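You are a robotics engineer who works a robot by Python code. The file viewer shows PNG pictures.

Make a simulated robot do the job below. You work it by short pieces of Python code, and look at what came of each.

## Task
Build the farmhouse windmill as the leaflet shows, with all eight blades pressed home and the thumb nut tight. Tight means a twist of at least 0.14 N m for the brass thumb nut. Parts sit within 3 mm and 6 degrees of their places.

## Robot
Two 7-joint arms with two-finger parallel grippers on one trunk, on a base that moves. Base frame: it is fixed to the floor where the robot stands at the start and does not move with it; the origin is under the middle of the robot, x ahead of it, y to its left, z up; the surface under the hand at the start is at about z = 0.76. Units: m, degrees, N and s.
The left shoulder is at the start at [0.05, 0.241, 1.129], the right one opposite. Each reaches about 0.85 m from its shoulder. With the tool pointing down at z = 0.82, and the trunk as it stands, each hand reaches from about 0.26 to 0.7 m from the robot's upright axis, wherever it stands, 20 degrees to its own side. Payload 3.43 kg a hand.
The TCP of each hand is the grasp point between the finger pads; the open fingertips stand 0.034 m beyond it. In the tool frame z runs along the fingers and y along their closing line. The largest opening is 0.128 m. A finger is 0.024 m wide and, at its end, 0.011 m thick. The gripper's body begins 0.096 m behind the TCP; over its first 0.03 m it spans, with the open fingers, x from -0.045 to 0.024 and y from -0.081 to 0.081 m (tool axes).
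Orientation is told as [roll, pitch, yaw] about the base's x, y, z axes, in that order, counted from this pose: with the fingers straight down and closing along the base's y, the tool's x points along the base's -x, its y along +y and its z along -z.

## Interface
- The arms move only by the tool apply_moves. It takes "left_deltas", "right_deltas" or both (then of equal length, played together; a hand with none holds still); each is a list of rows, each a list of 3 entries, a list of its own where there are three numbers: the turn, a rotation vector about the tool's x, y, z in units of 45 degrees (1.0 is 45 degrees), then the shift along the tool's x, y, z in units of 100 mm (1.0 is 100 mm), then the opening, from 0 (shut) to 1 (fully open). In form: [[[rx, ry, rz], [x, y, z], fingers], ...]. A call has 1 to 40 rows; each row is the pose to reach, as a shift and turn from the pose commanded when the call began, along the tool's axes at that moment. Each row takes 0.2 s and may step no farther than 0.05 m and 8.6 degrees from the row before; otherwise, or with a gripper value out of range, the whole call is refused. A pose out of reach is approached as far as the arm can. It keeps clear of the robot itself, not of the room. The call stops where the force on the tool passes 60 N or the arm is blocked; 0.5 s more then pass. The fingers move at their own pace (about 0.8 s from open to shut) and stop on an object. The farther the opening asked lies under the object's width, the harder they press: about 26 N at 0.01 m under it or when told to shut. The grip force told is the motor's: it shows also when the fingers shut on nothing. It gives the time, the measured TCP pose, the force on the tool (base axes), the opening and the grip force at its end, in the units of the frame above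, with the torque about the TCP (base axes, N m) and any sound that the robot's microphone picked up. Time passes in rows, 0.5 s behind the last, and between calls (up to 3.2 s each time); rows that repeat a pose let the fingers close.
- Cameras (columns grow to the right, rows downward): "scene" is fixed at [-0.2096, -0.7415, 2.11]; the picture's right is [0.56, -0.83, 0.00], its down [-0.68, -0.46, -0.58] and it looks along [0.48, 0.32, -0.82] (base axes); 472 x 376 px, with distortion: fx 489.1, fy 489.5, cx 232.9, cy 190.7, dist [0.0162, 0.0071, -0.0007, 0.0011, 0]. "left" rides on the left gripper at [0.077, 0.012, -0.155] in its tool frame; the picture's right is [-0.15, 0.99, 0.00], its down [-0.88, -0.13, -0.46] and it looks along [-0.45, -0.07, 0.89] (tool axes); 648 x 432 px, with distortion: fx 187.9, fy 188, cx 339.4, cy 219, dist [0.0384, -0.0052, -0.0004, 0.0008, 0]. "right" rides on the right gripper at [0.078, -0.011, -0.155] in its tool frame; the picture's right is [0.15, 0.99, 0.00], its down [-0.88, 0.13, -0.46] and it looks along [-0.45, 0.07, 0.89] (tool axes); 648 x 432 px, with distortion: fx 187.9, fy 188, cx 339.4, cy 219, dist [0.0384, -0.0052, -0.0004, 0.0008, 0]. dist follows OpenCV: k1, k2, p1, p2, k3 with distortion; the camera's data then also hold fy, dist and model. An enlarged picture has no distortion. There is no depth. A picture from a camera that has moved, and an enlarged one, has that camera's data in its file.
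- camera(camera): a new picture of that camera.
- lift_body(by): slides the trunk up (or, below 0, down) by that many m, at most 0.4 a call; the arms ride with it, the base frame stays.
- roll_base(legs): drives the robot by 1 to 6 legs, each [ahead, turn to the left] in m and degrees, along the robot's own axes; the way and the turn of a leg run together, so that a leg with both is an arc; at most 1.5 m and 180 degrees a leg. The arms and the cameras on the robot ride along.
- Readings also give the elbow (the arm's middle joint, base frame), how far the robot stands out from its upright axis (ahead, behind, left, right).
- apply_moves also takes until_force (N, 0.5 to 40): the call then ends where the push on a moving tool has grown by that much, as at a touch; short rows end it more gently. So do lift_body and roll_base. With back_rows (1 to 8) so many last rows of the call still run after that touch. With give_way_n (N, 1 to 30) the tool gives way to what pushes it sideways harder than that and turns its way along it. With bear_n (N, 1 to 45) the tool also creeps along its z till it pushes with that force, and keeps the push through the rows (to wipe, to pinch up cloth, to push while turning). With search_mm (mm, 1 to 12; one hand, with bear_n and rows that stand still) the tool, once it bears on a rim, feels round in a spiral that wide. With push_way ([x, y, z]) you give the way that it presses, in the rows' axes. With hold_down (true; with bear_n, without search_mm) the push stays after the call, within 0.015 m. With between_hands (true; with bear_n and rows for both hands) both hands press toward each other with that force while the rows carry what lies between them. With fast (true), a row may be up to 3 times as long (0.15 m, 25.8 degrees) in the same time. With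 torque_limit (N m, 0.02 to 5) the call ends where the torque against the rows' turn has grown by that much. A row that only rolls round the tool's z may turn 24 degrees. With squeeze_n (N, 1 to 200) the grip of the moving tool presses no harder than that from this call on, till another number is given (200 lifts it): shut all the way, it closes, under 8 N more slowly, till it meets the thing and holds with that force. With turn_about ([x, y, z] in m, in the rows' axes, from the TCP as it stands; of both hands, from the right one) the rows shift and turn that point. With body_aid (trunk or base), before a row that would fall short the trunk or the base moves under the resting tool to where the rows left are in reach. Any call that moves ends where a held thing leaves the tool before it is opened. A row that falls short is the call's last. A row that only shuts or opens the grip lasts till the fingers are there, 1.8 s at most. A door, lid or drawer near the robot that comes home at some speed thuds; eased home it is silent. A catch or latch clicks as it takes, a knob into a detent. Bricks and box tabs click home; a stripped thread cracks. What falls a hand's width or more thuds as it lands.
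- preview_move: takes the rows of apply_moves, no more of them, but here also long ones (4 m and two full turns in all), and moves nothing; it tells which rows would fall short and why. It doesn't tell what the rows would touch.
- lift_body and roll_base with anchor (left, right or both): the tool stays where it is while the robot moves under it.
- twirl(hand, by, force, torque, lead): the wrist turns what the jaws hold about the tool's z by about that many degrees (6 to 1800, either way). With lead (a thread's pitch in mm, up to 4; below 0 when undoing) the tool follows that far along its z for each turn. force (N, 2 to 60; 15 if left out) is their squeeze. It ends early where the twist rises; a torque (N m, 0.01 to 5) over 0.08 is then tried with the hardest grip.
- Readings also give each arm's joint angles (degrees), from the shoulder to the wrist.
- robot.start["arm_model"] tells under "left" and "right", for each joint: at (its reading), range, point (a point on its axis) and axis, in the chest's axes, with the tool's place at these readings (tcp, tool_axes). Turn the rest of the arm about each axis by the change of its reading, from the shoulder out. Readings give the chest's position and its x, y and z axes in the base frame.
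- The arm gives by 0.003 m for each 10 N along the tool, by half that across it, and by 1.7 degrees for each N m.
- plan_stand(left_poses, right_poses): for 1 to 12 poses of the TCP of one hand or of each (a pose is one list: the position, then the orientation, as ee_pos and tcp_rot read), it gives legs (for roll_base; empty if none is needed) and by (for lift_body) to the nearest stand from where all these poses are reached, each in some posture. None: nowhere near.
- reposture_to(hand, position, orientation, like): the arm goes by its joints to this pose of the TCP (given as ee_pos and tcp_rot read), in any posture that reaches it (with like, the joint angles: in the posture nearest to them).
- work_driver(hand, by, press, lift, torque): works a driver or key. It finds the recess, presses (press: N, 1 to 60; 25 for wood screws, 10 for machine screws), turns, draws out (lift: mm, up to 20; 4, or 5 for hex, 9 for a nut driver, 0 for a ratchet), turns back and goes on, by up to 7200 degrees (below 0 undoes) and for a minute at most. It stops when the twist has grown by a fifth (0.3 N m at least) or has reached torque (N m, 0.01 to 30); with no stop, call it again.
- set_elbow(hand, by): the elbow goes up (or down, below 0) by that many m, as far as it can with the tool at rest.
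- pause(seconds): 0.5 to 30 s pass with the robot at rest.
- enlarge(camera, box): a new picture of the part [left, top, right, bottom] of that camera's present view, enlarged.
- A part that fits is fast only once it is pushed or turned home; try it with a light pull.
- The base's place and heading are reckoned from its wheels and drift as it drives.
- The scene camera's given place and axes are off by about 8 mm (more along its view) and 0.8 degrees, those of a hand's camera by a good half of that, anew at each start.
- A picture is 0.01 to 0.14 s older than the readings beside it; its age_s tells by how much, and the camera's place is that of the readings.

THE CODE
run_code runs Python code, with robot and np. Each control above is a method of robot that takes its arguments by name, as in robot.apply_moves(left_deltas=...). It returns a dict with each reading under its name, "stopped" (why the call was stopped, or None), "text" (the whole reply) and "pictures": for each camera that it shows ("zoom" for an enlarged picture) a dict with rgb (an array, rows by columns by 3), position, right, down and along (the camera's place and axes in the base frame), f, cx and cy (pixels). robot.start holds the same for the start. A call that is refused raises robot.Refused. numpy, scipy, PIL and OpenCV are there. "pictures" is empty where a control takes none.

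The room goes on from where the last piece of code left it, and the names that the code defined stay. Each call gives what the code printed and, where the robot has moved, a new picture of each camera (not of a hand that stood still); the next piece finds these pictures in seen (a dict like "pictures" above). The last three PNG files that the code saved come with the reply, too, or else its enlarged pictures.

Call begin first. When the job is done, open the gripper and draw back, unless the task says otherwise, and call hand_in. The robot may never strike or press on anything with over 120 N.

Request:
begin()

```text
The code runs in /workdir/runs/start0.
time: 0.0
left_ee_pos: [0.4396, -0.0368, 1.028]
left_tcp_rot: [0.0, 0.0, 0.0]
left_force: [0.0, -0.2, -0.1]
left_moment: [0.0, 0.03, 0.01]
left_gripper_width: 0.128
left_grasp_force: 0.1
left_joint angles: [100.4, 3.8, -78.4, 78.9, 98.0, -103.9, 77.1]
left_elbow: [0.3546, 0.2426, 1.1871]
right_ee_pos: [0.2475, -0.3646, 1.1153]
right_tcp_rot: [-0.1, -0.1, 0.0]
right_force: [-0.4, 0.4, -0.6]
right_moment: [-0.01, -0.01, -0.01]
right_gripper_width: 0.1282
right_grasp_force: 0.1
right_joint angles: [24.4, 111.6, 13.8, 123.9, 130.4, -108.3, 38.6]
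right_elbow: [0.017, -0.5281, 1.2444]
trunk travel left (down, up): [-0.3, 0.101]
robot x, y, heading: [-0.0061, 0.0011, -0.1]
stands out: [0.484, 0.28, 0.304, 0.6]
chest position: [-0.0009, 0.0001, 1.1297]
chest axes: [[1.0, 0.0, 0.0], [0.0, 1.0, 0.0], [0.0, 0.0, 1.0]]
at 0 s; pictures: scene, right, left
```

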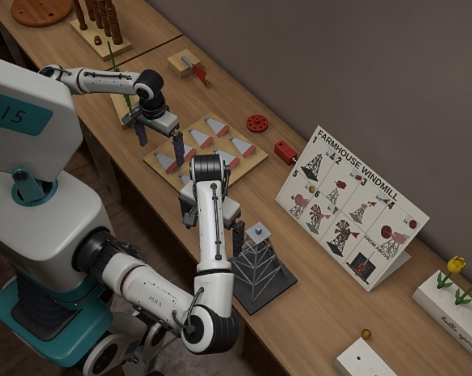

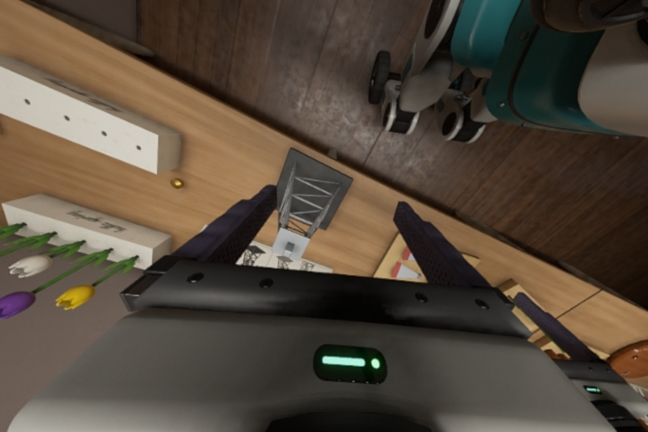

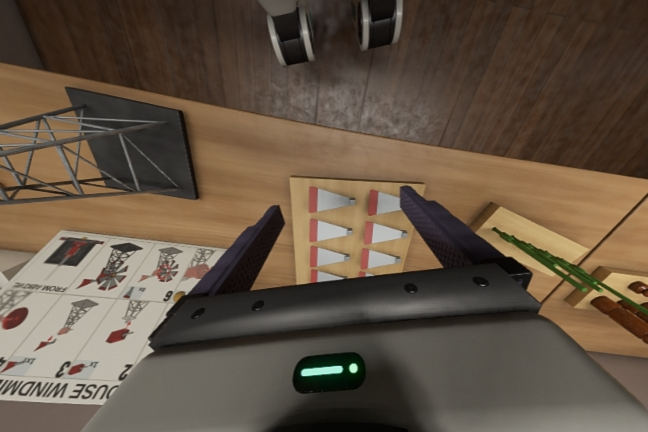

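```python
from PIL import Image
import cv2, json
def save(p,name,scale=1):
    im=Image.fromarray(np.asarray(p['rgb']).astype(np.uint8))
    if scale!=1: im=im.resize((int(im.width*scale),int(im.height*scale)),Image.LANCZOS)
    im.save(name)
r=robot.enlarge(camera='scene',box=[270,115,440,300])
print(r['text']); print({k:(v if k!='rgb' else v.shape) for k,v in r['pictures']['zoom'].items()})
save(r['pictures']['zoom'],'a.png')
r=robot.enlarge(camera='scene',box=[135,35,305,205])
save(r['pictures']['zoom'],'b.png')
r=robot.enlarge(camera='scene',box=[200,200,400,376])
save(r['pictures']['zoom'],'c.png')
print(robot.start.keys())
print(robot.start['arm_model'])
```

```text
2.04 times; it has an f, cx and cy of its own
{'position': array([-0.2096, -0.7415,  2.11  ]), 'right': array([ 0.558 , -0.8298,  0.    ]), 'down': array([-0.6785, -0.4563, -0.5756]), 'along': array([ 0.4777,  0.3212, -0.8177]), 'f': 996.6, 'cx': -11.9, 'cy': 153.9, 'age_s': 0.106, 'rgb': (376, 472, 3)}
dict_keys(['stopped', 'text', 'time', 'left_ee_pos', 'left_tcp_rot', 'left_force', 'left_moment', 'left_gripper_width', 'left_grasp_force', 'left_joint angles', 'left_elbow', 'right_ee_pos', 'right_tcp_rot', 'right_force', 'right_moment', 'right_gripper_width', 'right_grasp_force', 'right_joint angles', 'right_elbow', 'trunk travel left (down, up)', 'robot x, y, heading', 'stands out', 'chest position', 'chest axes', 'pictures', 'arm_model'])
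{'left': {'at': [100.37, 3.84, -78.37, 78.89, 98.05, -103.93, 77.14], 'range': [[-66.0, 170.0], [-23.0, 147.0], [-147.0, 147.0], [2.0, 144.0], [-164.0, 164.0], [-115.0, 115.0], [-172.0, 172.0]], 'point': [[0.05, 0.1767, 0.0], [0.05, 0.2411, 0.0], [0.1413, 0.2474, 0.0167], [0.3548, 0.2424, 0.0599], [0.3948, 0.1567, 0.0857], [0.4391, -0.0363, 0.1348], [0.4391, -0.0363, 0.0798]], 'axis': [[0.0, -1.0, 0.0], [-0.1799, 0.0, 0.9837], [-0.9815, -0.067, -0.1795], [0.1895, -0.2011, -0.961], [-0.217, 0.946, -0.2408], [-0.9747, -0.2235, 0.0002], [0.0002, 0.0, 1.0]], 'slides': [False, False, False, False, False, False, False], 'tcp': [0.439, -0.0363, -0.1012], 'tool_axes': [[-1.0, -0.001, 0.0002], [-0.001, 1.0, 0.0], [-0.0002, 0.0, -1.0]]}, 'right': {'at': [24.44, 111.63, 13.85, 123.93, 130.41, -108.3, 38.58], 'range': [[-66.0, 170.0], [-23.0, 147.0], [-147.0, 147.0], [2.0, 144.0], [-164.0, 164.0], [-115.0, 115.0], [-172.0, 172.0]], 'point': [[0.05, -0.1768, 0.0], [0.05, -0.2412, 0.0], [0.0358, -0.3276, 0.0312], [0.0185, -0.5275, 0.1161], [0.0961, -0.4851, 0.1586], [0.2475, -0.3644, 0.2227], [0.2475, -0.3644, 0.1677]], 'axis': [[0.0, -1.0, 0.0], [-0.9104, 0.0, -0.4138], [-0.1525, -0.9296, 0.3356], [-0.5913, 0.358, 0.7226], [0.7422, 0.5921, 0.314], [0.6235, -0.7818, 0.0004], [0.0003, -0.0002, -1.0]], 'slides': [False, False, False, False, False, False, False], 'tcp': [0.2476, -0.3644, -0.0133], 'tool_axes': [[-1.0, 0.0001, -0.0003], [0.0001, 1.0, -0.0002], [0.0003, -0.0002, -1.0]]}}
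at 0 s; pictures: a.png, b.png, c.png
```

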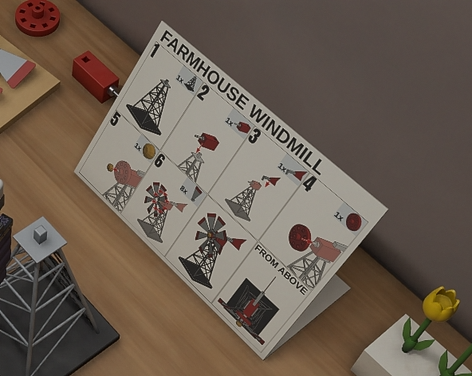

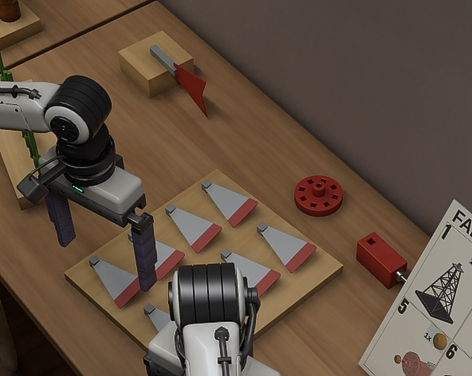

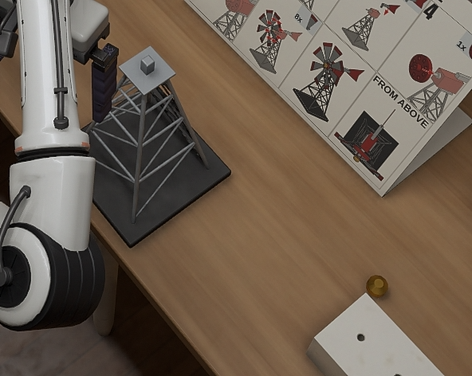

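```python
def zoom(cam,box,name=None,scale=2):
    r=robot.enlarge(camera=cam,box=[int(b) for b in box])
    p=r['pictures']['zoom']
    if name: save(p,name,scale)
    return p
zoom('scene',[285,135,365,200],'a.png')
zoom('scene',[335,175,420,245],'b.png')
zoom('scene',[272,175,352,240],'c.png')
```

```text
at 0 s; pictures: a.png, b.png, c.png
```

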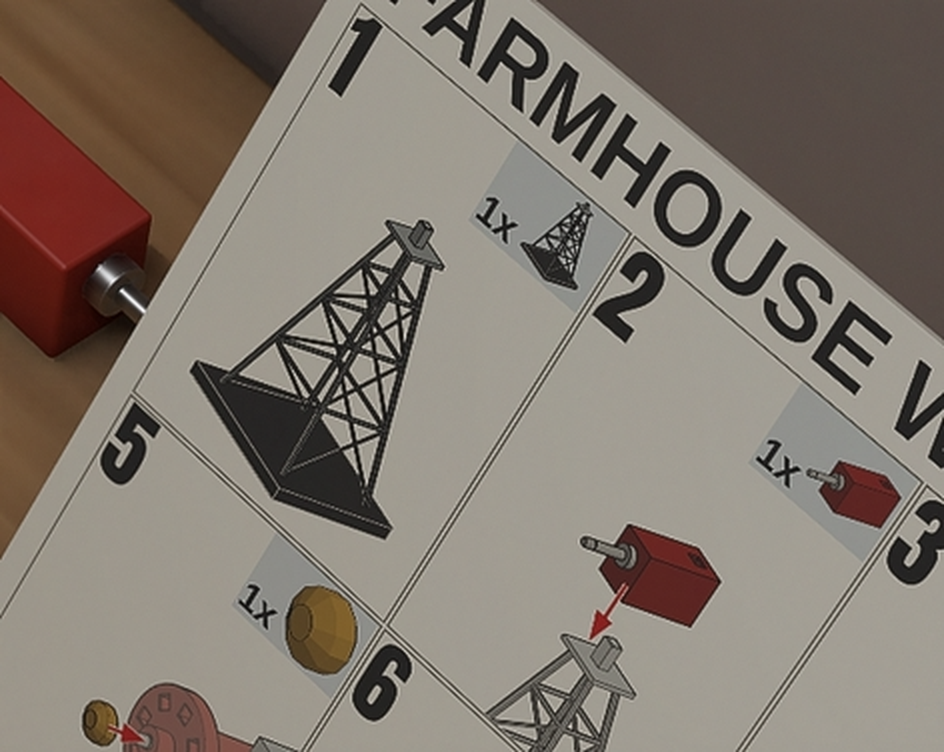

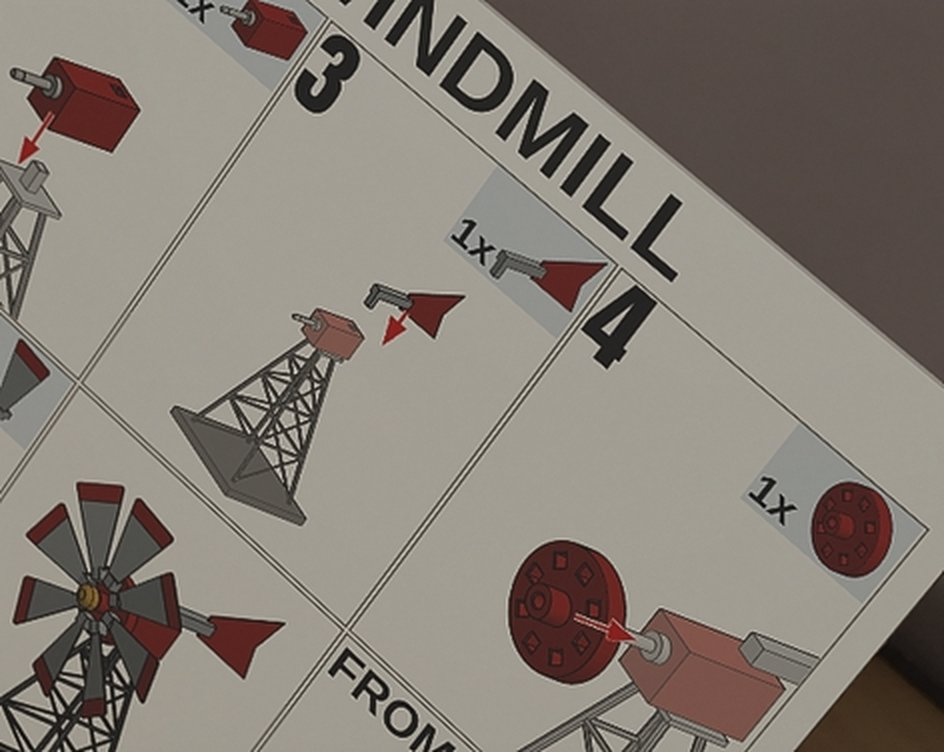

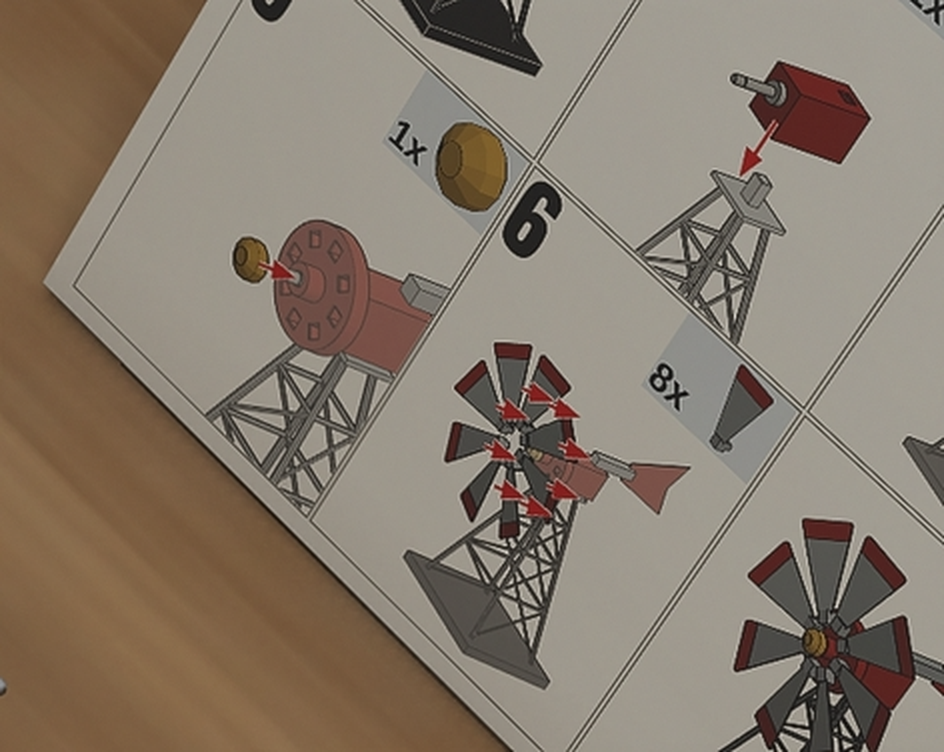

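```python
zoom('scene',[320,215,400,290],'a.png')
zoom('scene',[235,105,310,170],'b.png')
zoom('scene',[155,40,230,100],'c.png')
```

```text
at 0 s; pictures: a.png, b.png, c.png
```

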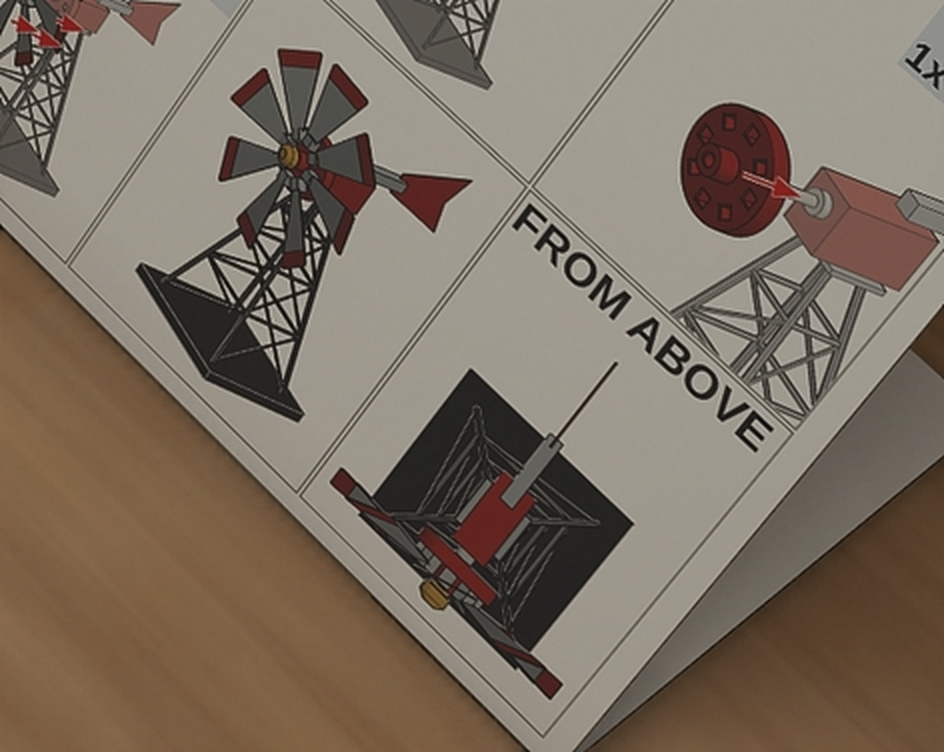

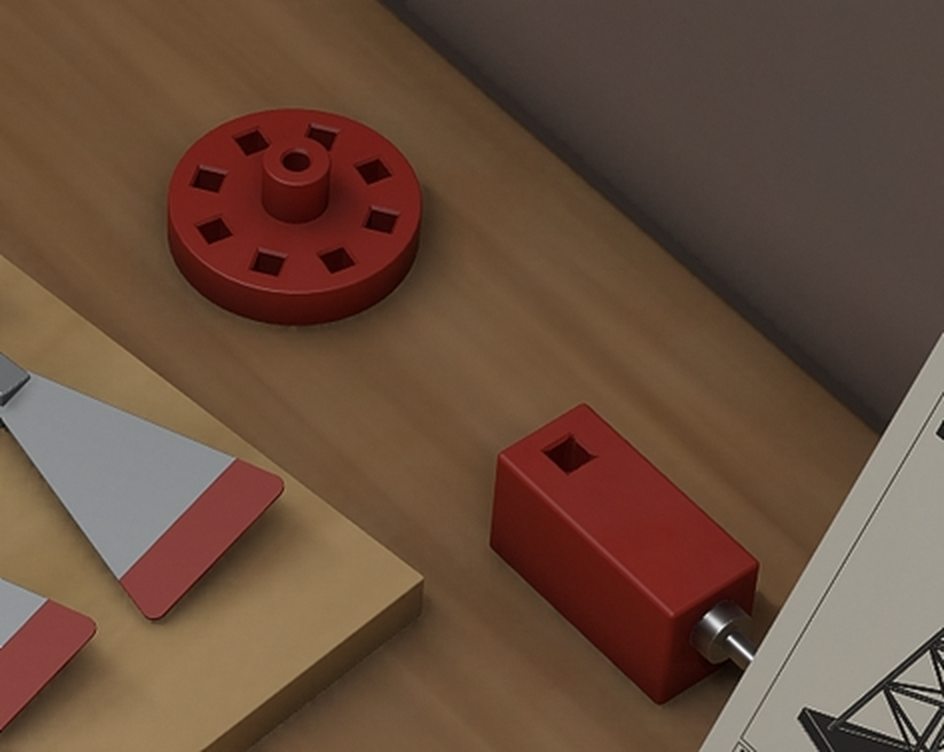

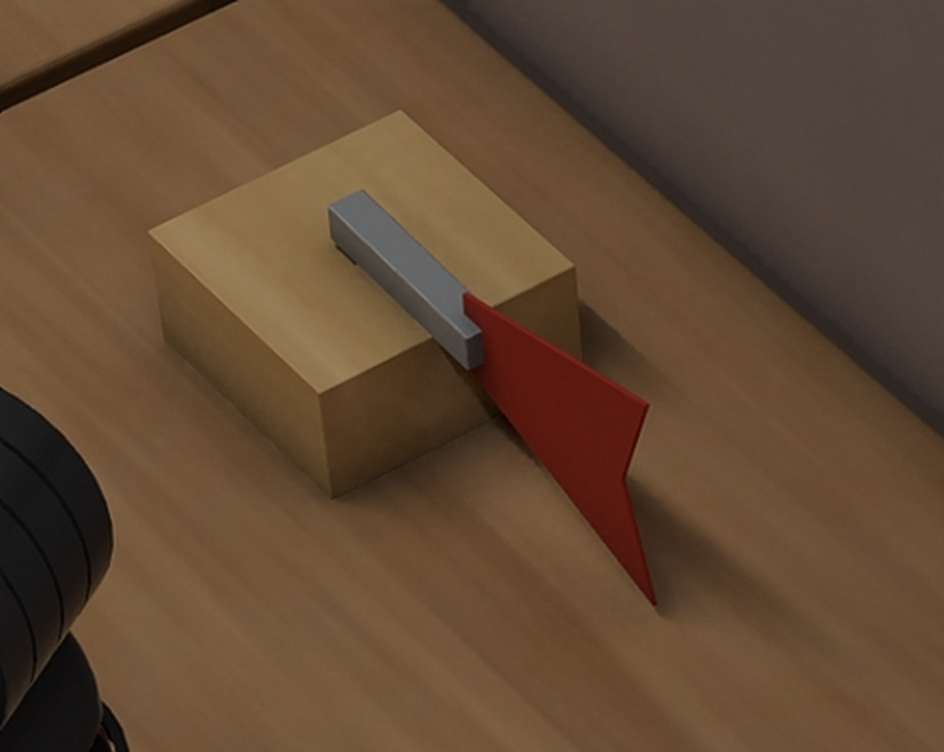

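```python
from scipy.spatial.transform import Rotation as Rot
np.set_printoptions(precision=4,suppress=True,linewidth=150)
print({k:(v if k!='rgb' else v.shape) for k,v in robot.start['pictures']['left'].items()})
def KD(p):
    K=np.array([[p['f'],0,p['cx']],[0,p.get('fy',p['f']),p['cy']],[0,0,1.]])
    D=np.array(p.get('dist',[0,0,0,0,0]),float)
    return K,D
def RC(p): return np.array([p['right'],p['down'],p['along']],float)
def ray(p,u,v):
    K,D=KD(p)
    x=cv2.undistortPoints(np.array([[[u,v]]],float),K,D)[0,0]
    d=RC(p).T@np.array([x[0],x[1],1.]); return np.array(p['position'],float),d/np.linalg.norm(d)
def onz(p,u,v,z):
    o,d=ray(p,u,v); return o+d*(z-o[2])/d[2]
def proj(p,P):
    P=np.atleast_2d(np.array(P,float)); K,D=KD(p)
    Q=(P-np.array(p['position']))@RC(p).T
    uv=cv2.projectPoints(Q.reshape(-1,1,3),np.zeros(3),np.zeros(3),K,D)[0][:,0]
    return uv
def tri(rays):
    A=np.zeros((3,3));b=np.zeros(3)
    for o,d in rays:
        M=np.eye(3)-np.outer(d,d);A+=M;b+=M@o
    P=np.linalg.solve(A,b)
    return P,[float(np.linalg.norm((np.eye(3)-np.outer(d,d))@(P-o))) for o,d in rays]
def topview(p,z,x0,x1,y0,y1,res,name,grid=0.1):
    xs=np.arange(x1,x0,-res); ys=np.arange(y1,y0,-res)
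    X,Y=np.meshgrid(xs,ys,indexing='ij')
    P=np.stack([X.ravel(),Y.ravel(),np.full(X.size,z)],1)
    uv=proj(p,P).reshape(X.shape+(2,)).astype(np.float32)
    im=cv2.remap(np.asarray(p['rgb']).astype(np.uint8),uv[...,0],uv[...,1],cv2.INTER_CUBIC)
    if grid:
      for x in np.arange(np.ceil(x0/grid)*grid,x1,grid):
        r=int((x1-x)/res); cv2.line(im,(0,r),(im.shape[1],r),(0,255,255),1); cv2.putText(im,'%.2f'%x,(0,r-2),0,0.4,(255,255,255))
      for y in np.arange(np.ceil(y0/grid)*grid,y1,grid):
        c=int((y1-y)/res); cv2.line(im,(c,0),(c,im.shape[0]),(0,255,255),1); cv2.putText(im,'%.2f'%y,(c+2,12),0,0.4,(255,255,255))
    Image.fromarray(im).save(name)
S=robot.start['pictures']
topview(S['scene'],0.76,-0.1,1.1,-1.0,0.8,0.0015,'a.png')
topview(S['right'],0.76,-0.1,1.1,-1.0,0.8,0.0015,'b.png')
topview(S['left'],0.76,-0.1,1.1,-1.0,0.8,0.0015,'c.png')
```

```text
{'position': array([ 0.3625, -0.0249,  1.1831]), 'right': array([0.1453, 0.9894, 0.0005]), 'down': array([ 0.8803, -0.1295,  0.4566]), 'along': array([ 0.4518, -0.0658, -0.8897]), 'f': 187.9, 'cx': 339.4, 'cy': 219.0, 'fy': 188.0, 'dist': array([ 0.0384, -0.0052, -0.0004,  0.0008,  0.    ]), 'model': 'radial', 'age_s': 0.094, 'rgb': (432, 648, 3)}
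at 0 s; pictures: a.png, b.png, c.png
```

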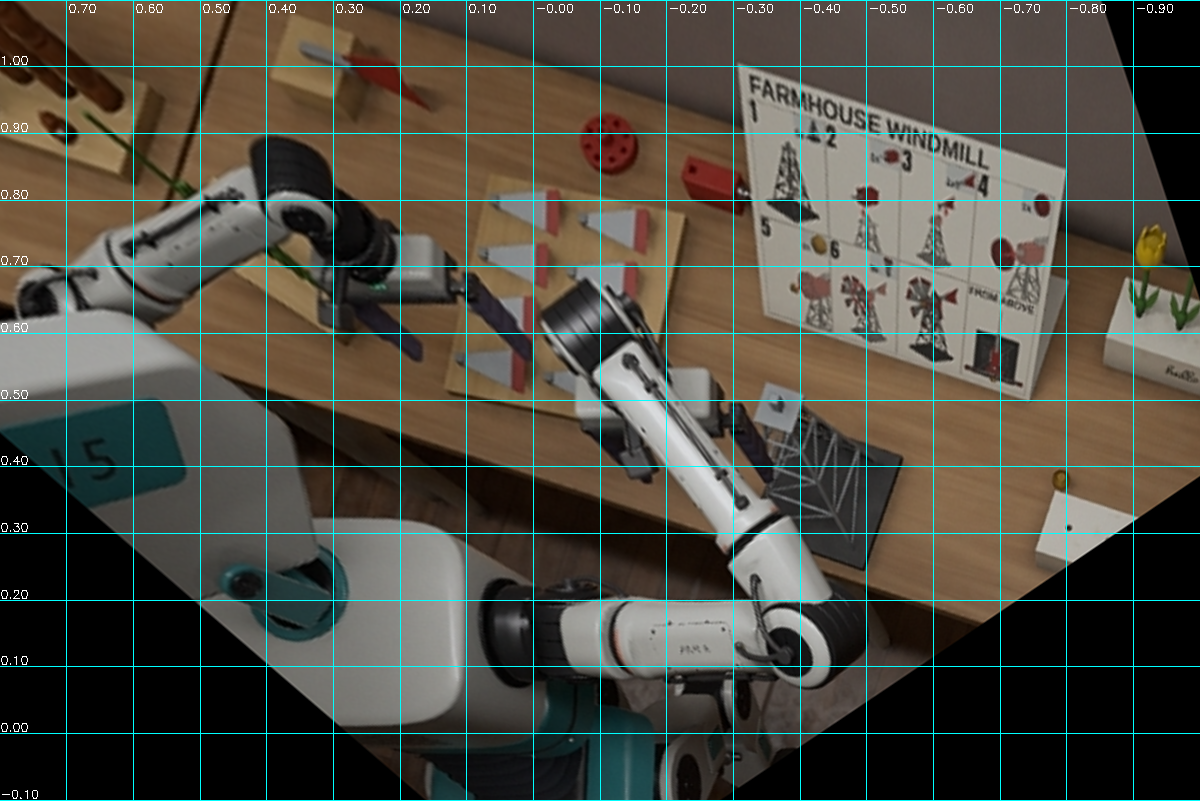

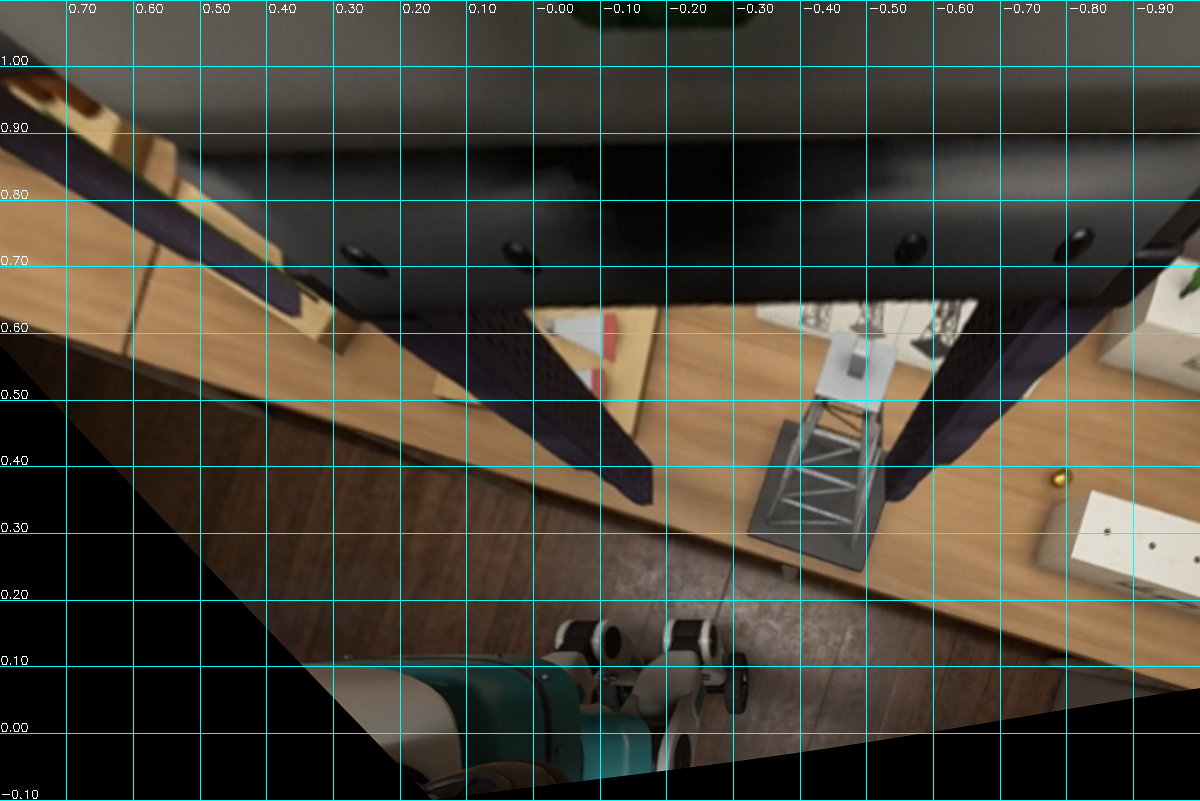

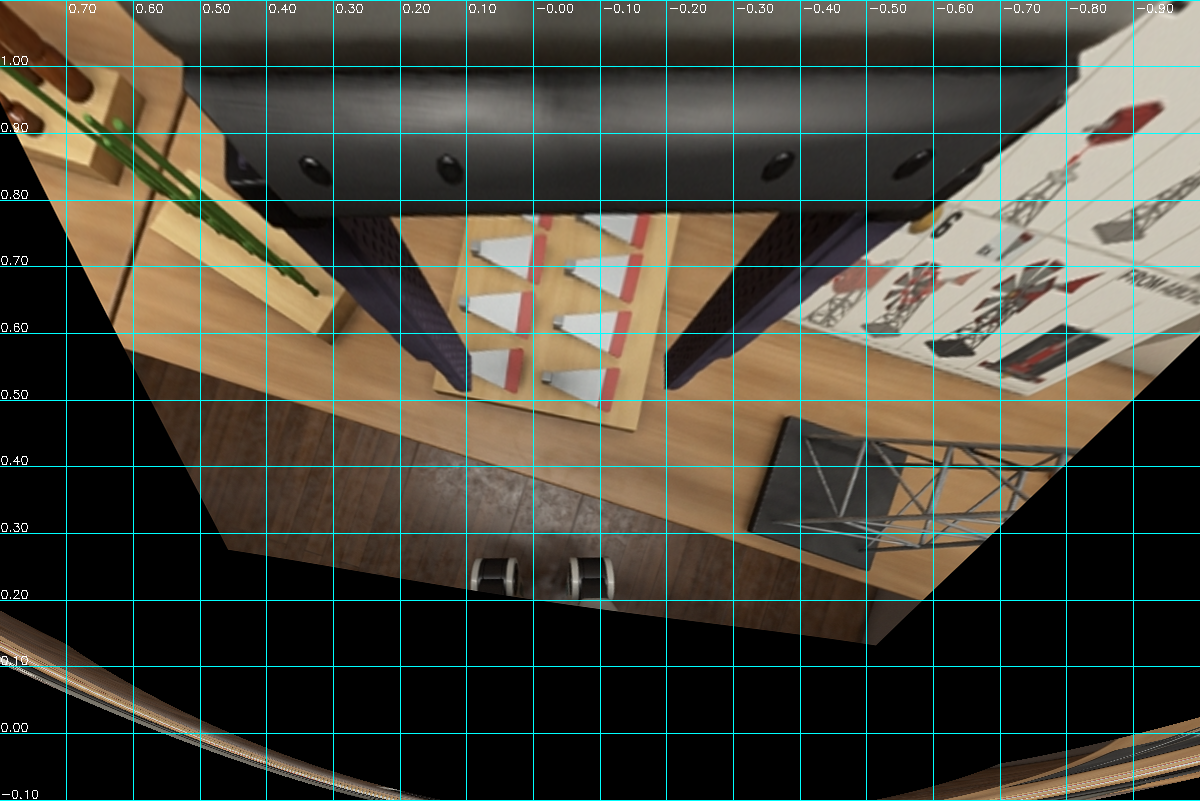

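```python
import time
z1=zoom('right',[240,135,380,275],'a.png')
z2=zoom('scene',[222,215,302,320],'b.png')
z3=zoom('right',[140,155,220,210],'c.png')
for z in (z1,z2,z3): print({k:(v if k!='rgb' else v.shape) for k,v in z.items()})
```

```text
{'position': array([ 0.1689, -0.3755,  1.2703]), 'right': array([-0.1459,  0.9893, -0.0006]), 'down': array([0.881 , 0.1301, 0.4549]), 'along': array([ 0.45  ,  0.0658, -0.8906]), 'f': 589.9, 'cx': 415.0, 'cy': 261.2, 'age_s': 0.107, 'rgb': (436, 648, 3)}
{'position': array([-0.2096, -0.7415,  2.11  ]), 'right': array([ 0.558 , -0.8298,  0.    ]), 'down': array([-0.6785, -0.4563, -0.5756]), 'along': array([ 0.4777,  0.3212, -0.8177]), 'f': 1755.6, 'cx': 131.7, 'cy': -87.2, 'age_s': 0.106, 'rgb': (376, 472, 3)}
{'position': array([ 0.1689, -0.3755,  1.2703]), 'right': array([-0.1459,  0.9893, -0.0006]), 'down': array([0.881 , 0.1301, 0.4549]), 'along': array([ 0.45  ,  0.0658, -0.8906]), 'f': 1514.1, 'cx': 1575.1, 'cy': 506.0, 'age_s': 0.107, 'rgb': (436, 648, 3)}
at 0 s; pictures: a.png, b.png, c.png
```

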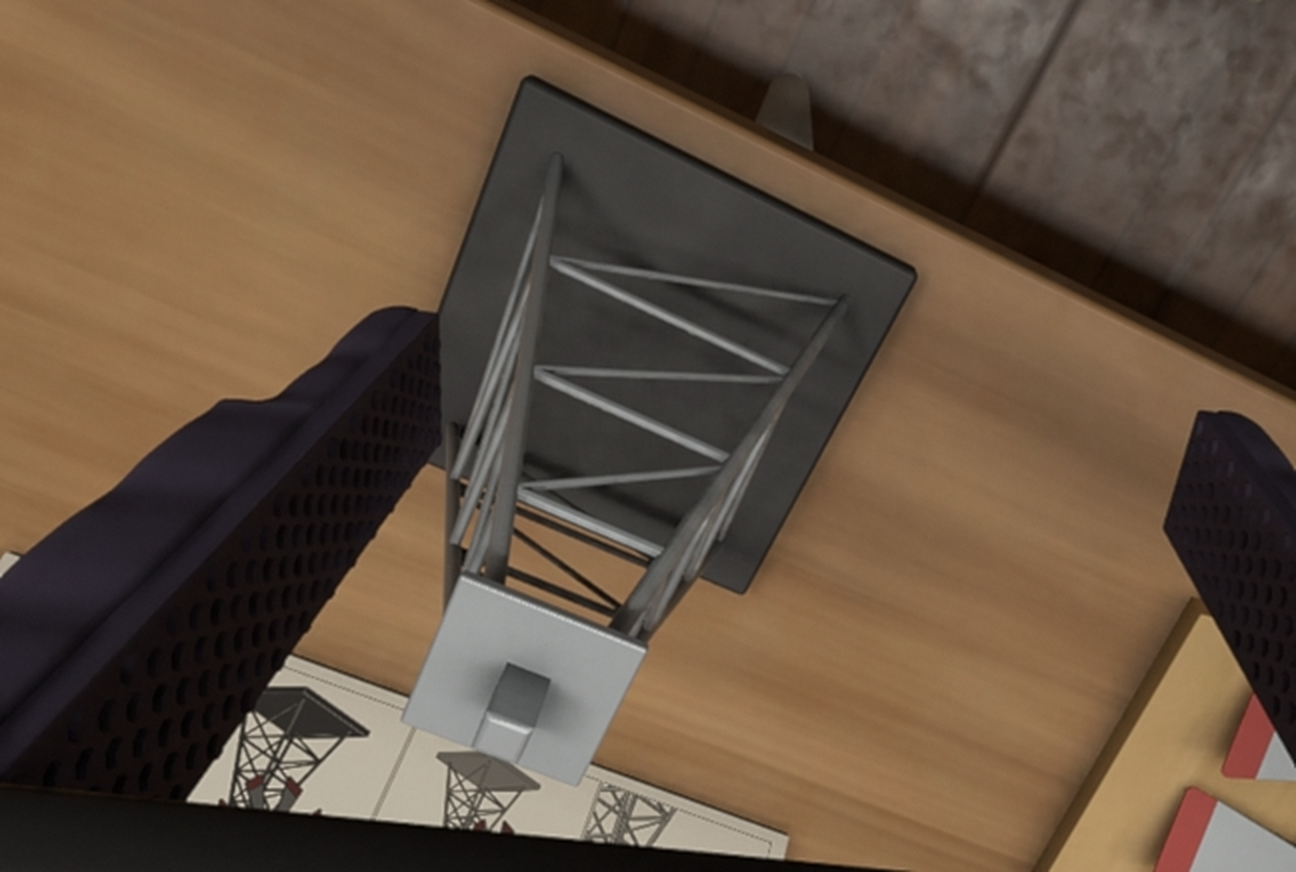

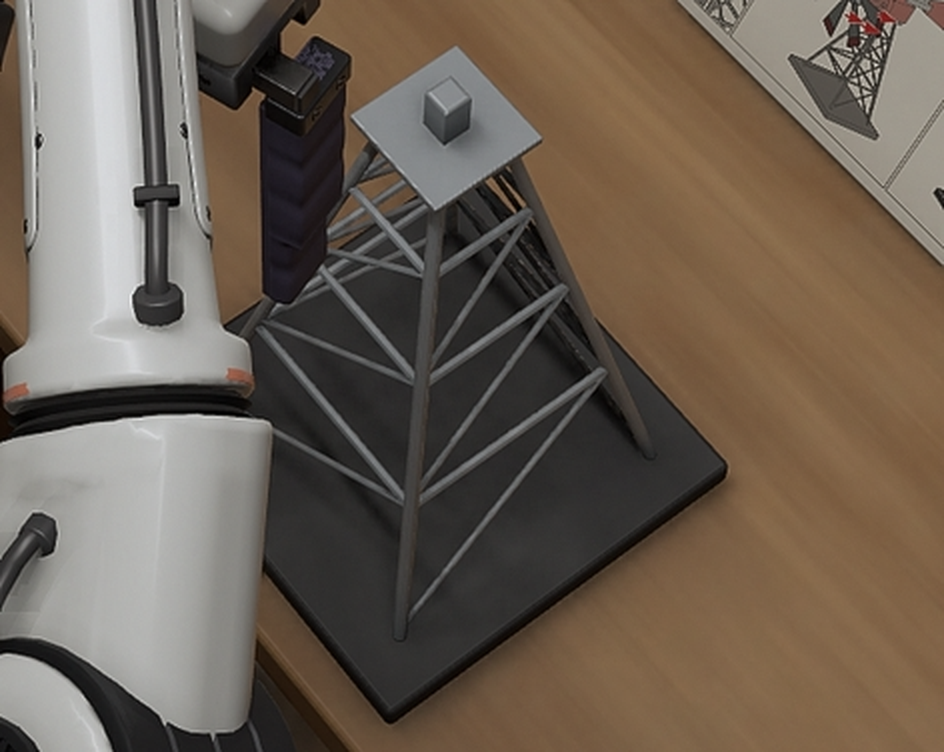

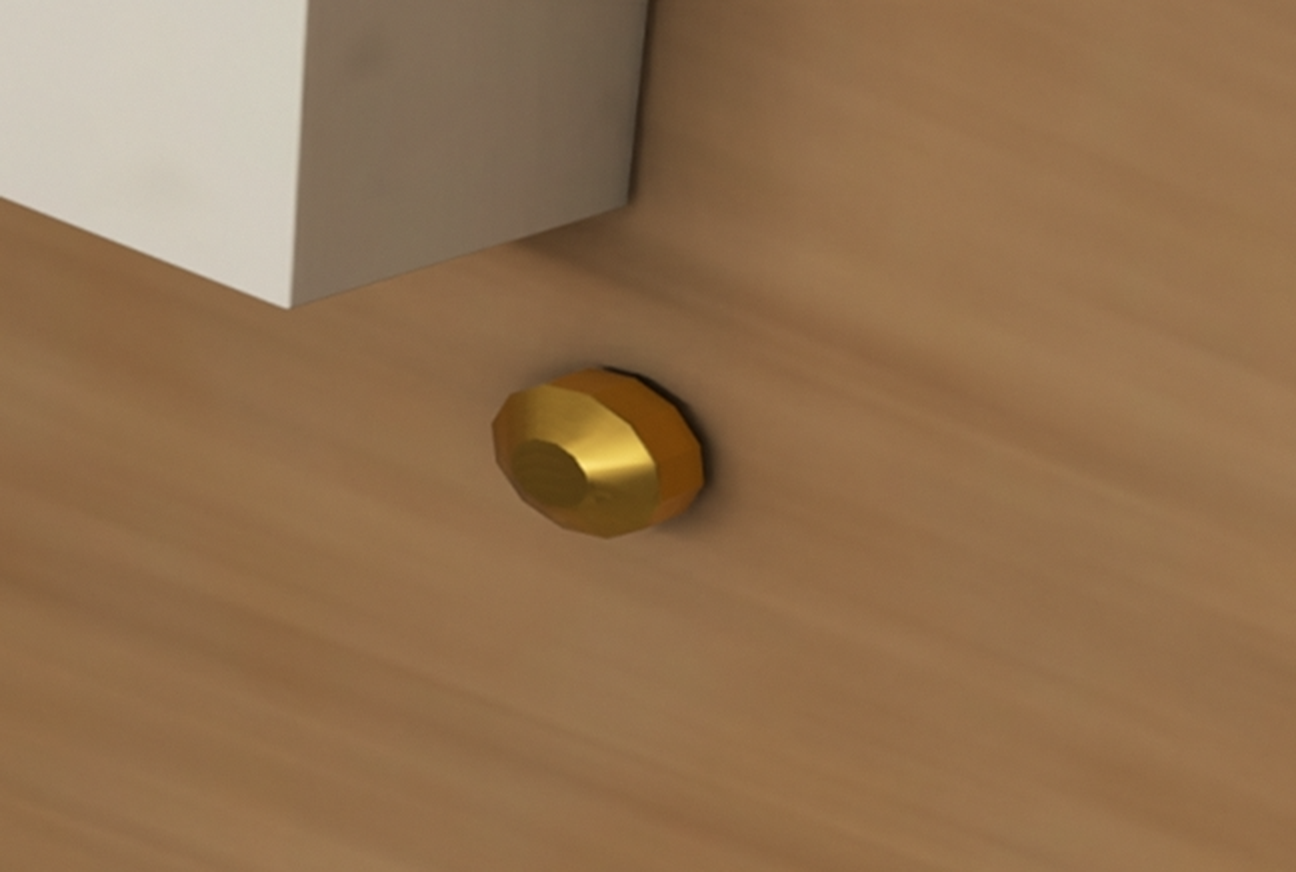

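```python
def ray2(p,U,V,s=2): return ray(p,(U+0.5)/s-0.5,(V+0.5)/s-0.5)
def onz2(p,U,V,z,s=2): return onz(p,(U+0.5)/s-0.5,(V+0.5)/s-0.5,z)
pairs={'plat near-right':((462,572),(436,208)),'plat near-left':((646,646),(351,118)),'plat far-left':((583,783),(457,47)),'plat far-right':((404,719),(541,140)),'pegtop':((502,740),(447,95)),'base NR':((528,77),(388,712)),'base FR':((430,462),(727,466))}
for k,(a,b) in pairs.items():
    print(k,tri([ray2(z1,*a),ray2(z2,*b)]))
for U,V in [(528,77),(916,270),(744,592)]: print(onz2(z1,U,V,0.77))
print('nut',onz2(z3,550,472,0.78))
for U,V in [(480,0),(1296,395)]: print('edge',onz2(z1,U,V,0.76))
```

```text
plat near-right (array([ 0.3352, -0.4498,  0.998 ]), [2.205205693375339e-05, 2.205205693369905e-05])
plat near-left (array([ 0.3549, -0.401 ,  0.9902]), [0.0014563473760985427, 0.0014563473760984907])
plat far-left (array([ 0.4028, -0.4165,  0.9925]), [0.0029759878122316125, 0.0029759878122314716])
plat far-right (array([ 0.382 , -0.4658,  0.9995]), [0.002308414275117215, 0.0023084142751175056])
pegtop (array([ 0.3671, -0.4334,  1.0219]), [0.0023738286960135325, 0.0023738286960136353])
base NR (array([ 0.2465, -0.4918,  0.7555]), [0.0029754238993078305, 0.002975423899307809])
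base FR (array([ 0.4443, -0.5456,  0.7079]), [0.0036256180151786575, 0.0036256180151785413])
[ 0.2416 -0.4871  0.77  ]
[ 0.2958 -0.32    0.77  ]
[ 0.4656 -0.375   0.77  ]
nut [ 0.3799 -0.7829  0.78  ]
edge [ 0.217 -0.509  0.76 ]
edge [ 0.3301 -0.1356  0.76  ]
at 0 s; pictures: none, as the robot has not moved
```

```python
R0=np.diag([-1.,1,-1])
def Rof(rpy): return Rot.from_euler('xyz',rpy,degrees=True).as_matrix()@R0
def rpyof(R): return Rot.from_matrix(R@R0).as_euler('xyz',degrees=True)
def rot(axis,deg):
    a=np.array(axis,float); return Rot.from_rotvec(a/np.linalg.norm(a)*np.radians(deg)).as_matrix()
def unit(v): v=np.array(v,float); return v/np.linalg.norm(v)
ST=dict(robot.start); GR={'left':1.0,'right':1.0}
def upd(r):
    for k,v in r.items():
        if k!='pictures': ST[k]=v
    return r
def pose(h): return np.array(ST[h+'_ee_pos'],float),Rof(ST[h+'_tcp_rot'])
def brief(r,hands=('left','right')):
    s='t=%.1f stopped=%s'%(r.get('time',0),r.get('stopped'))
    for h in hands:
        if h+'_ee_pos' in r:
            s+='\n %s p=%s rot=%s F=%s M=%s w=%.4f g=%.1f q=%s'%(h,np.array(r[h+'_ee_pos']),r[h+'_tcp_rot'],r[h+'_force'],r[h+'_moment'],r[h+'_gripper_width'],r[h+'_grasp_force'],r[h+'_joint angles'])
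    known=('time','left_','right_','trunk travel','robot x','stands out','chest ')
    for l in r['text'].split('\n'):
        if not l.startswith(known): s+='\n  | '+l
    print(s)
def row(p0,Rs,p,R,g):
    rv=Rot.from_matrix(Rs.T@R).as_rotvec()
    return [list(np.degrees(rv)/45.),list(Rs.T@(p-p0)/0.1),float(g)]
def path_rows(h,wps,g=None,v=0.04,w=7.5,ease=True):
    p0,Rs=pose(h); g=GR[h] if g is None else g
    rows=[];pa,Ra=p0,Rs
    for (pb,Rb) in wps:
        pb=np.array(pb,float); Rb=Ra if Rb is None else Rb
        rv=Rot.from_matrix(Ra.T@Rb).as_rotvec()
        n=max(1,int(np.ceil(max(np.linalg.norm(pb-pa)/v,np.degrees(np.linalg.norm(rv))/w)-1e-6)))
        for i in range(1,n+1):
            s=i/n
            rows.append(row(p0,Rs,pa+(pb-pa)*s,Ra@Rot.from_rotvec(rv*s).as_matrix(),g))
        pa,Ra=pb,Rb
    return rows
def go(h,p=None,R=None,g=None,v=0.04,w=7.5,via=(),hold=0,quiet=False,**kw):
    p0,Rs=pose(h)
    p=p0 if p is None else np.array(p,float); R=Rs if R is None else R
    rows=path_rows(h,list(via)+[(p,R)],g,v,w); rows+= [rows[-1]]*hold
    assert len(rows)<=40,len(rows)
    r=upd(robot.apply_moves(**{h+'_deltas':rows},**kw))
    if g is not None: GR[h]=g
    if not quiet: brief(r,(h,))
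    return r
def prev(h,p,R=None,via=()):
    p0,Rs=pose(h); R=Rs if R is None else R
    rows=path_rows(h,list(via)+[(p,R)],None,0.05,8.5)
    r=robot.preview_move(**{h+'_deltas':rows}); print(r['text']); return r
def grip(h,g,n=1,**kw):
    r=upd(robot.apply_moves(**{h+'_deltas':[[[0,0,0],[0,0,0],float(g)]]*n},**kw)); GR[h]=g; brief(r,(h,)); return r
def cam(c):
    r=robot.camera(camera=c); return r['pictures'][c]
def zoomat(c,P,half,name=None,scale=2,full=None):
    full=full or cam(c); u,v=proj(full,P)[0]
    H,W=full['rgb'].shape[:2]; hw=half*W/H
    box=[max(0,u-hw),max(0,v-half),min(W,u+hw),min(H,v+half)]
    return zoom(c,box,name,scale)
prev('left',[0.56,0.03,0.90],Rof([0,0,-10]))
r=go('left',[0.56,0.03,0.90],Rof([0,0,-10]))
print(r['text'])
zoom('left',[240,130,440,263],'a.png')
```

```text
every row is in reach
t=1.5 stopped=None
 left p=[0.5596 0.029  0.8998] rot=[0.1, 0.2, -10.0] F=[0.0, -0.1, 0.0] M=[-0.02, 0.02, 0.03] w=0.1280 g=0.0 q=[89.3, 6.2, -87.8, 58.3, 88.4, -91.7, 42.1]
  | left joints allow a turn about the tool's z of: [210.0, -130.0]
time: 1.5
left_ee_pos: [0.5596, 0.029, 0.8998]
left_tcp_rot: [0.1, 0.2, -10.0]
left_force: [0.0, -0.1, 0.0]
left_moment: [-0.02, 0.02, 0.03]
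left_gripper_width: 0.128
left_grasp_force: 0.0
left_joint angles: [89.3, 6.2, -87.8, 58.3, 88.4, -91.7, 42.1]
left_elbow: [0.3578, 0.2535, 1.1272]
right_ee_pos: [0.2473, -0.3648, 1.1153]
right_tcp_rot: [-0.1, -0.1, 0.0]
right_force: [-0.1, -0.5, 0.5]
right_moment: [0.05, -0.01, -0.01]
right_gripper_width: 0.1282
right_grasp_force: 0.0
right_joint angles: [24.7, 111.3, 13.5, 124.3, 130.1, -108.2, 38.8]
right_elbow: [0.017, -0.5281, 1.2444]
left joints allow a turn about the tool's z of: [210.0, -130.0]
trunk travel left (down, up): [-0.3, 0.101]
robot x, y, heading: [-0.0061, 0.0011, -0.1]
stands out: [0.608, 0.28, 0.318, 0.601]
chest position: [-0.0004, -0.0006, 1.1316]
chest axes: [[1.0, 0.0, 0.0002], [0.0, 1.0, 0.0002], [-0.0002, -0.0002, 1.0]]
at 2 s; pictures: scene, left, a.png
```

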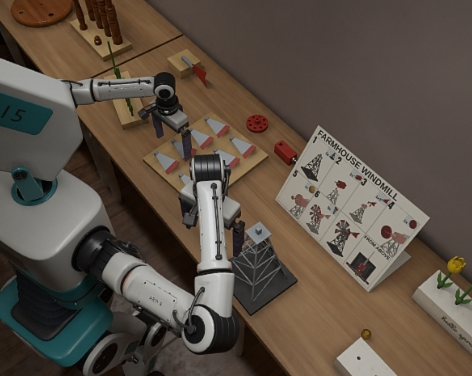

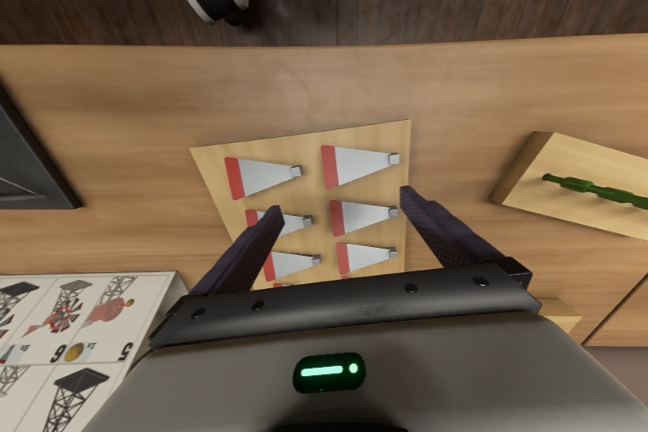

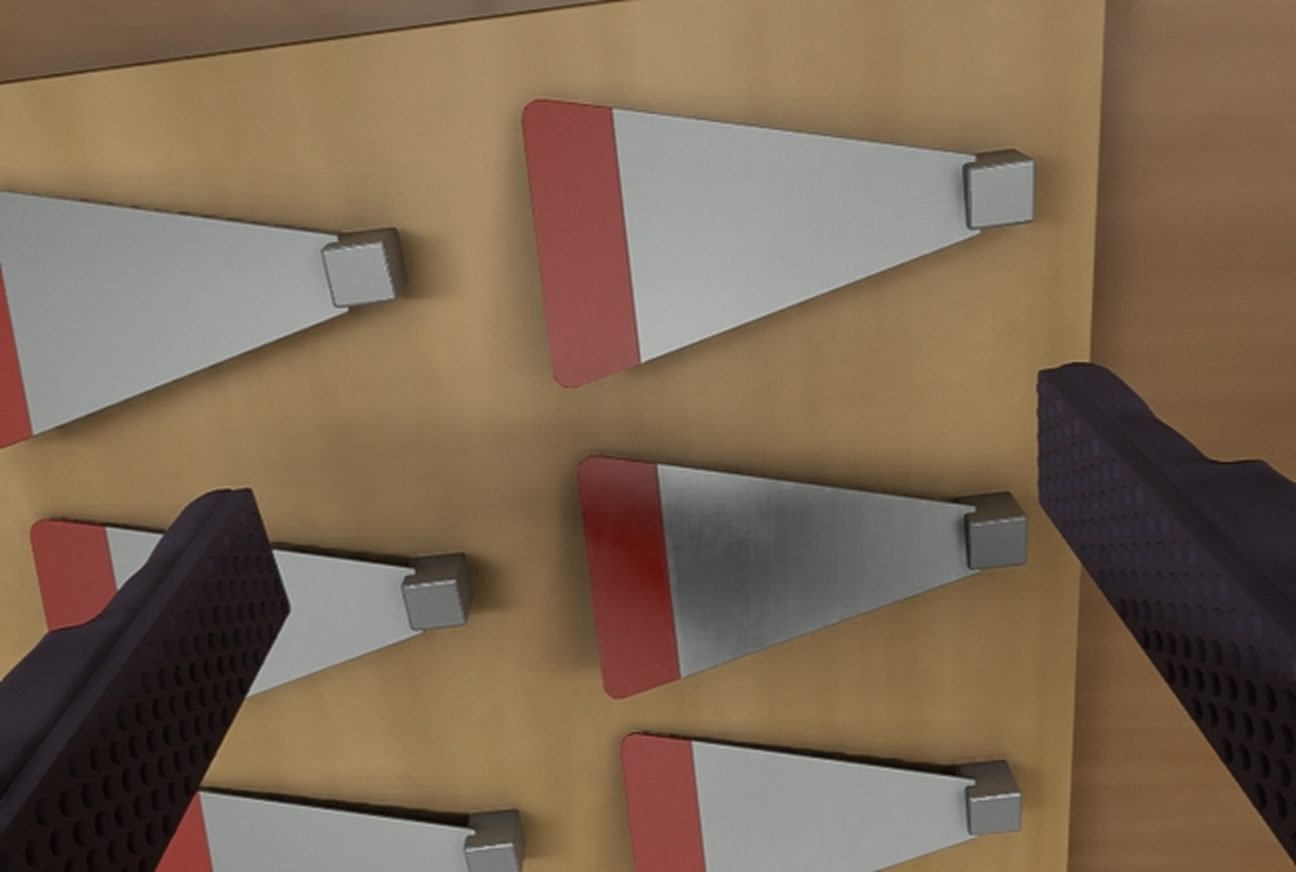

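```python
import pickle
def snap(h,boxes=([110,0,340,154],[320,0,550,154],[110,130,340,284],[320,130,550,284])):
    full=cam(h); p,R=pose(h)
    return dict(h=h,p=p,R=R,full=full,z=[zoom(h,b) for b in boxes])
VL=[snap('left')]
plist=[([0.55,0.02,0.88],[0,-25,-10]),([0.58,0.0,0.88],[0,0,35]),([0.57,0.04,0.87],[0,-20,70]),([0.56,-0.02,0.92],[0,10,20]),([0.56,0.02,0.88],[0,0,-55]),([0.57,0.03,0.87],[0,-25,-80]),([0.58,0.03,0.95],[0,0,-20])]
for p,e in plist:
    prev('left',p,Rof(e))
```

```text
every row is in reach
every row is in reach
every row is in reach
every row is in reach
every row is in reach
every row is in reach
every row is in reach
at 2 s; pictures: scene, 020_zoom.png, 021_zoom.png, 022_zoom.png
```

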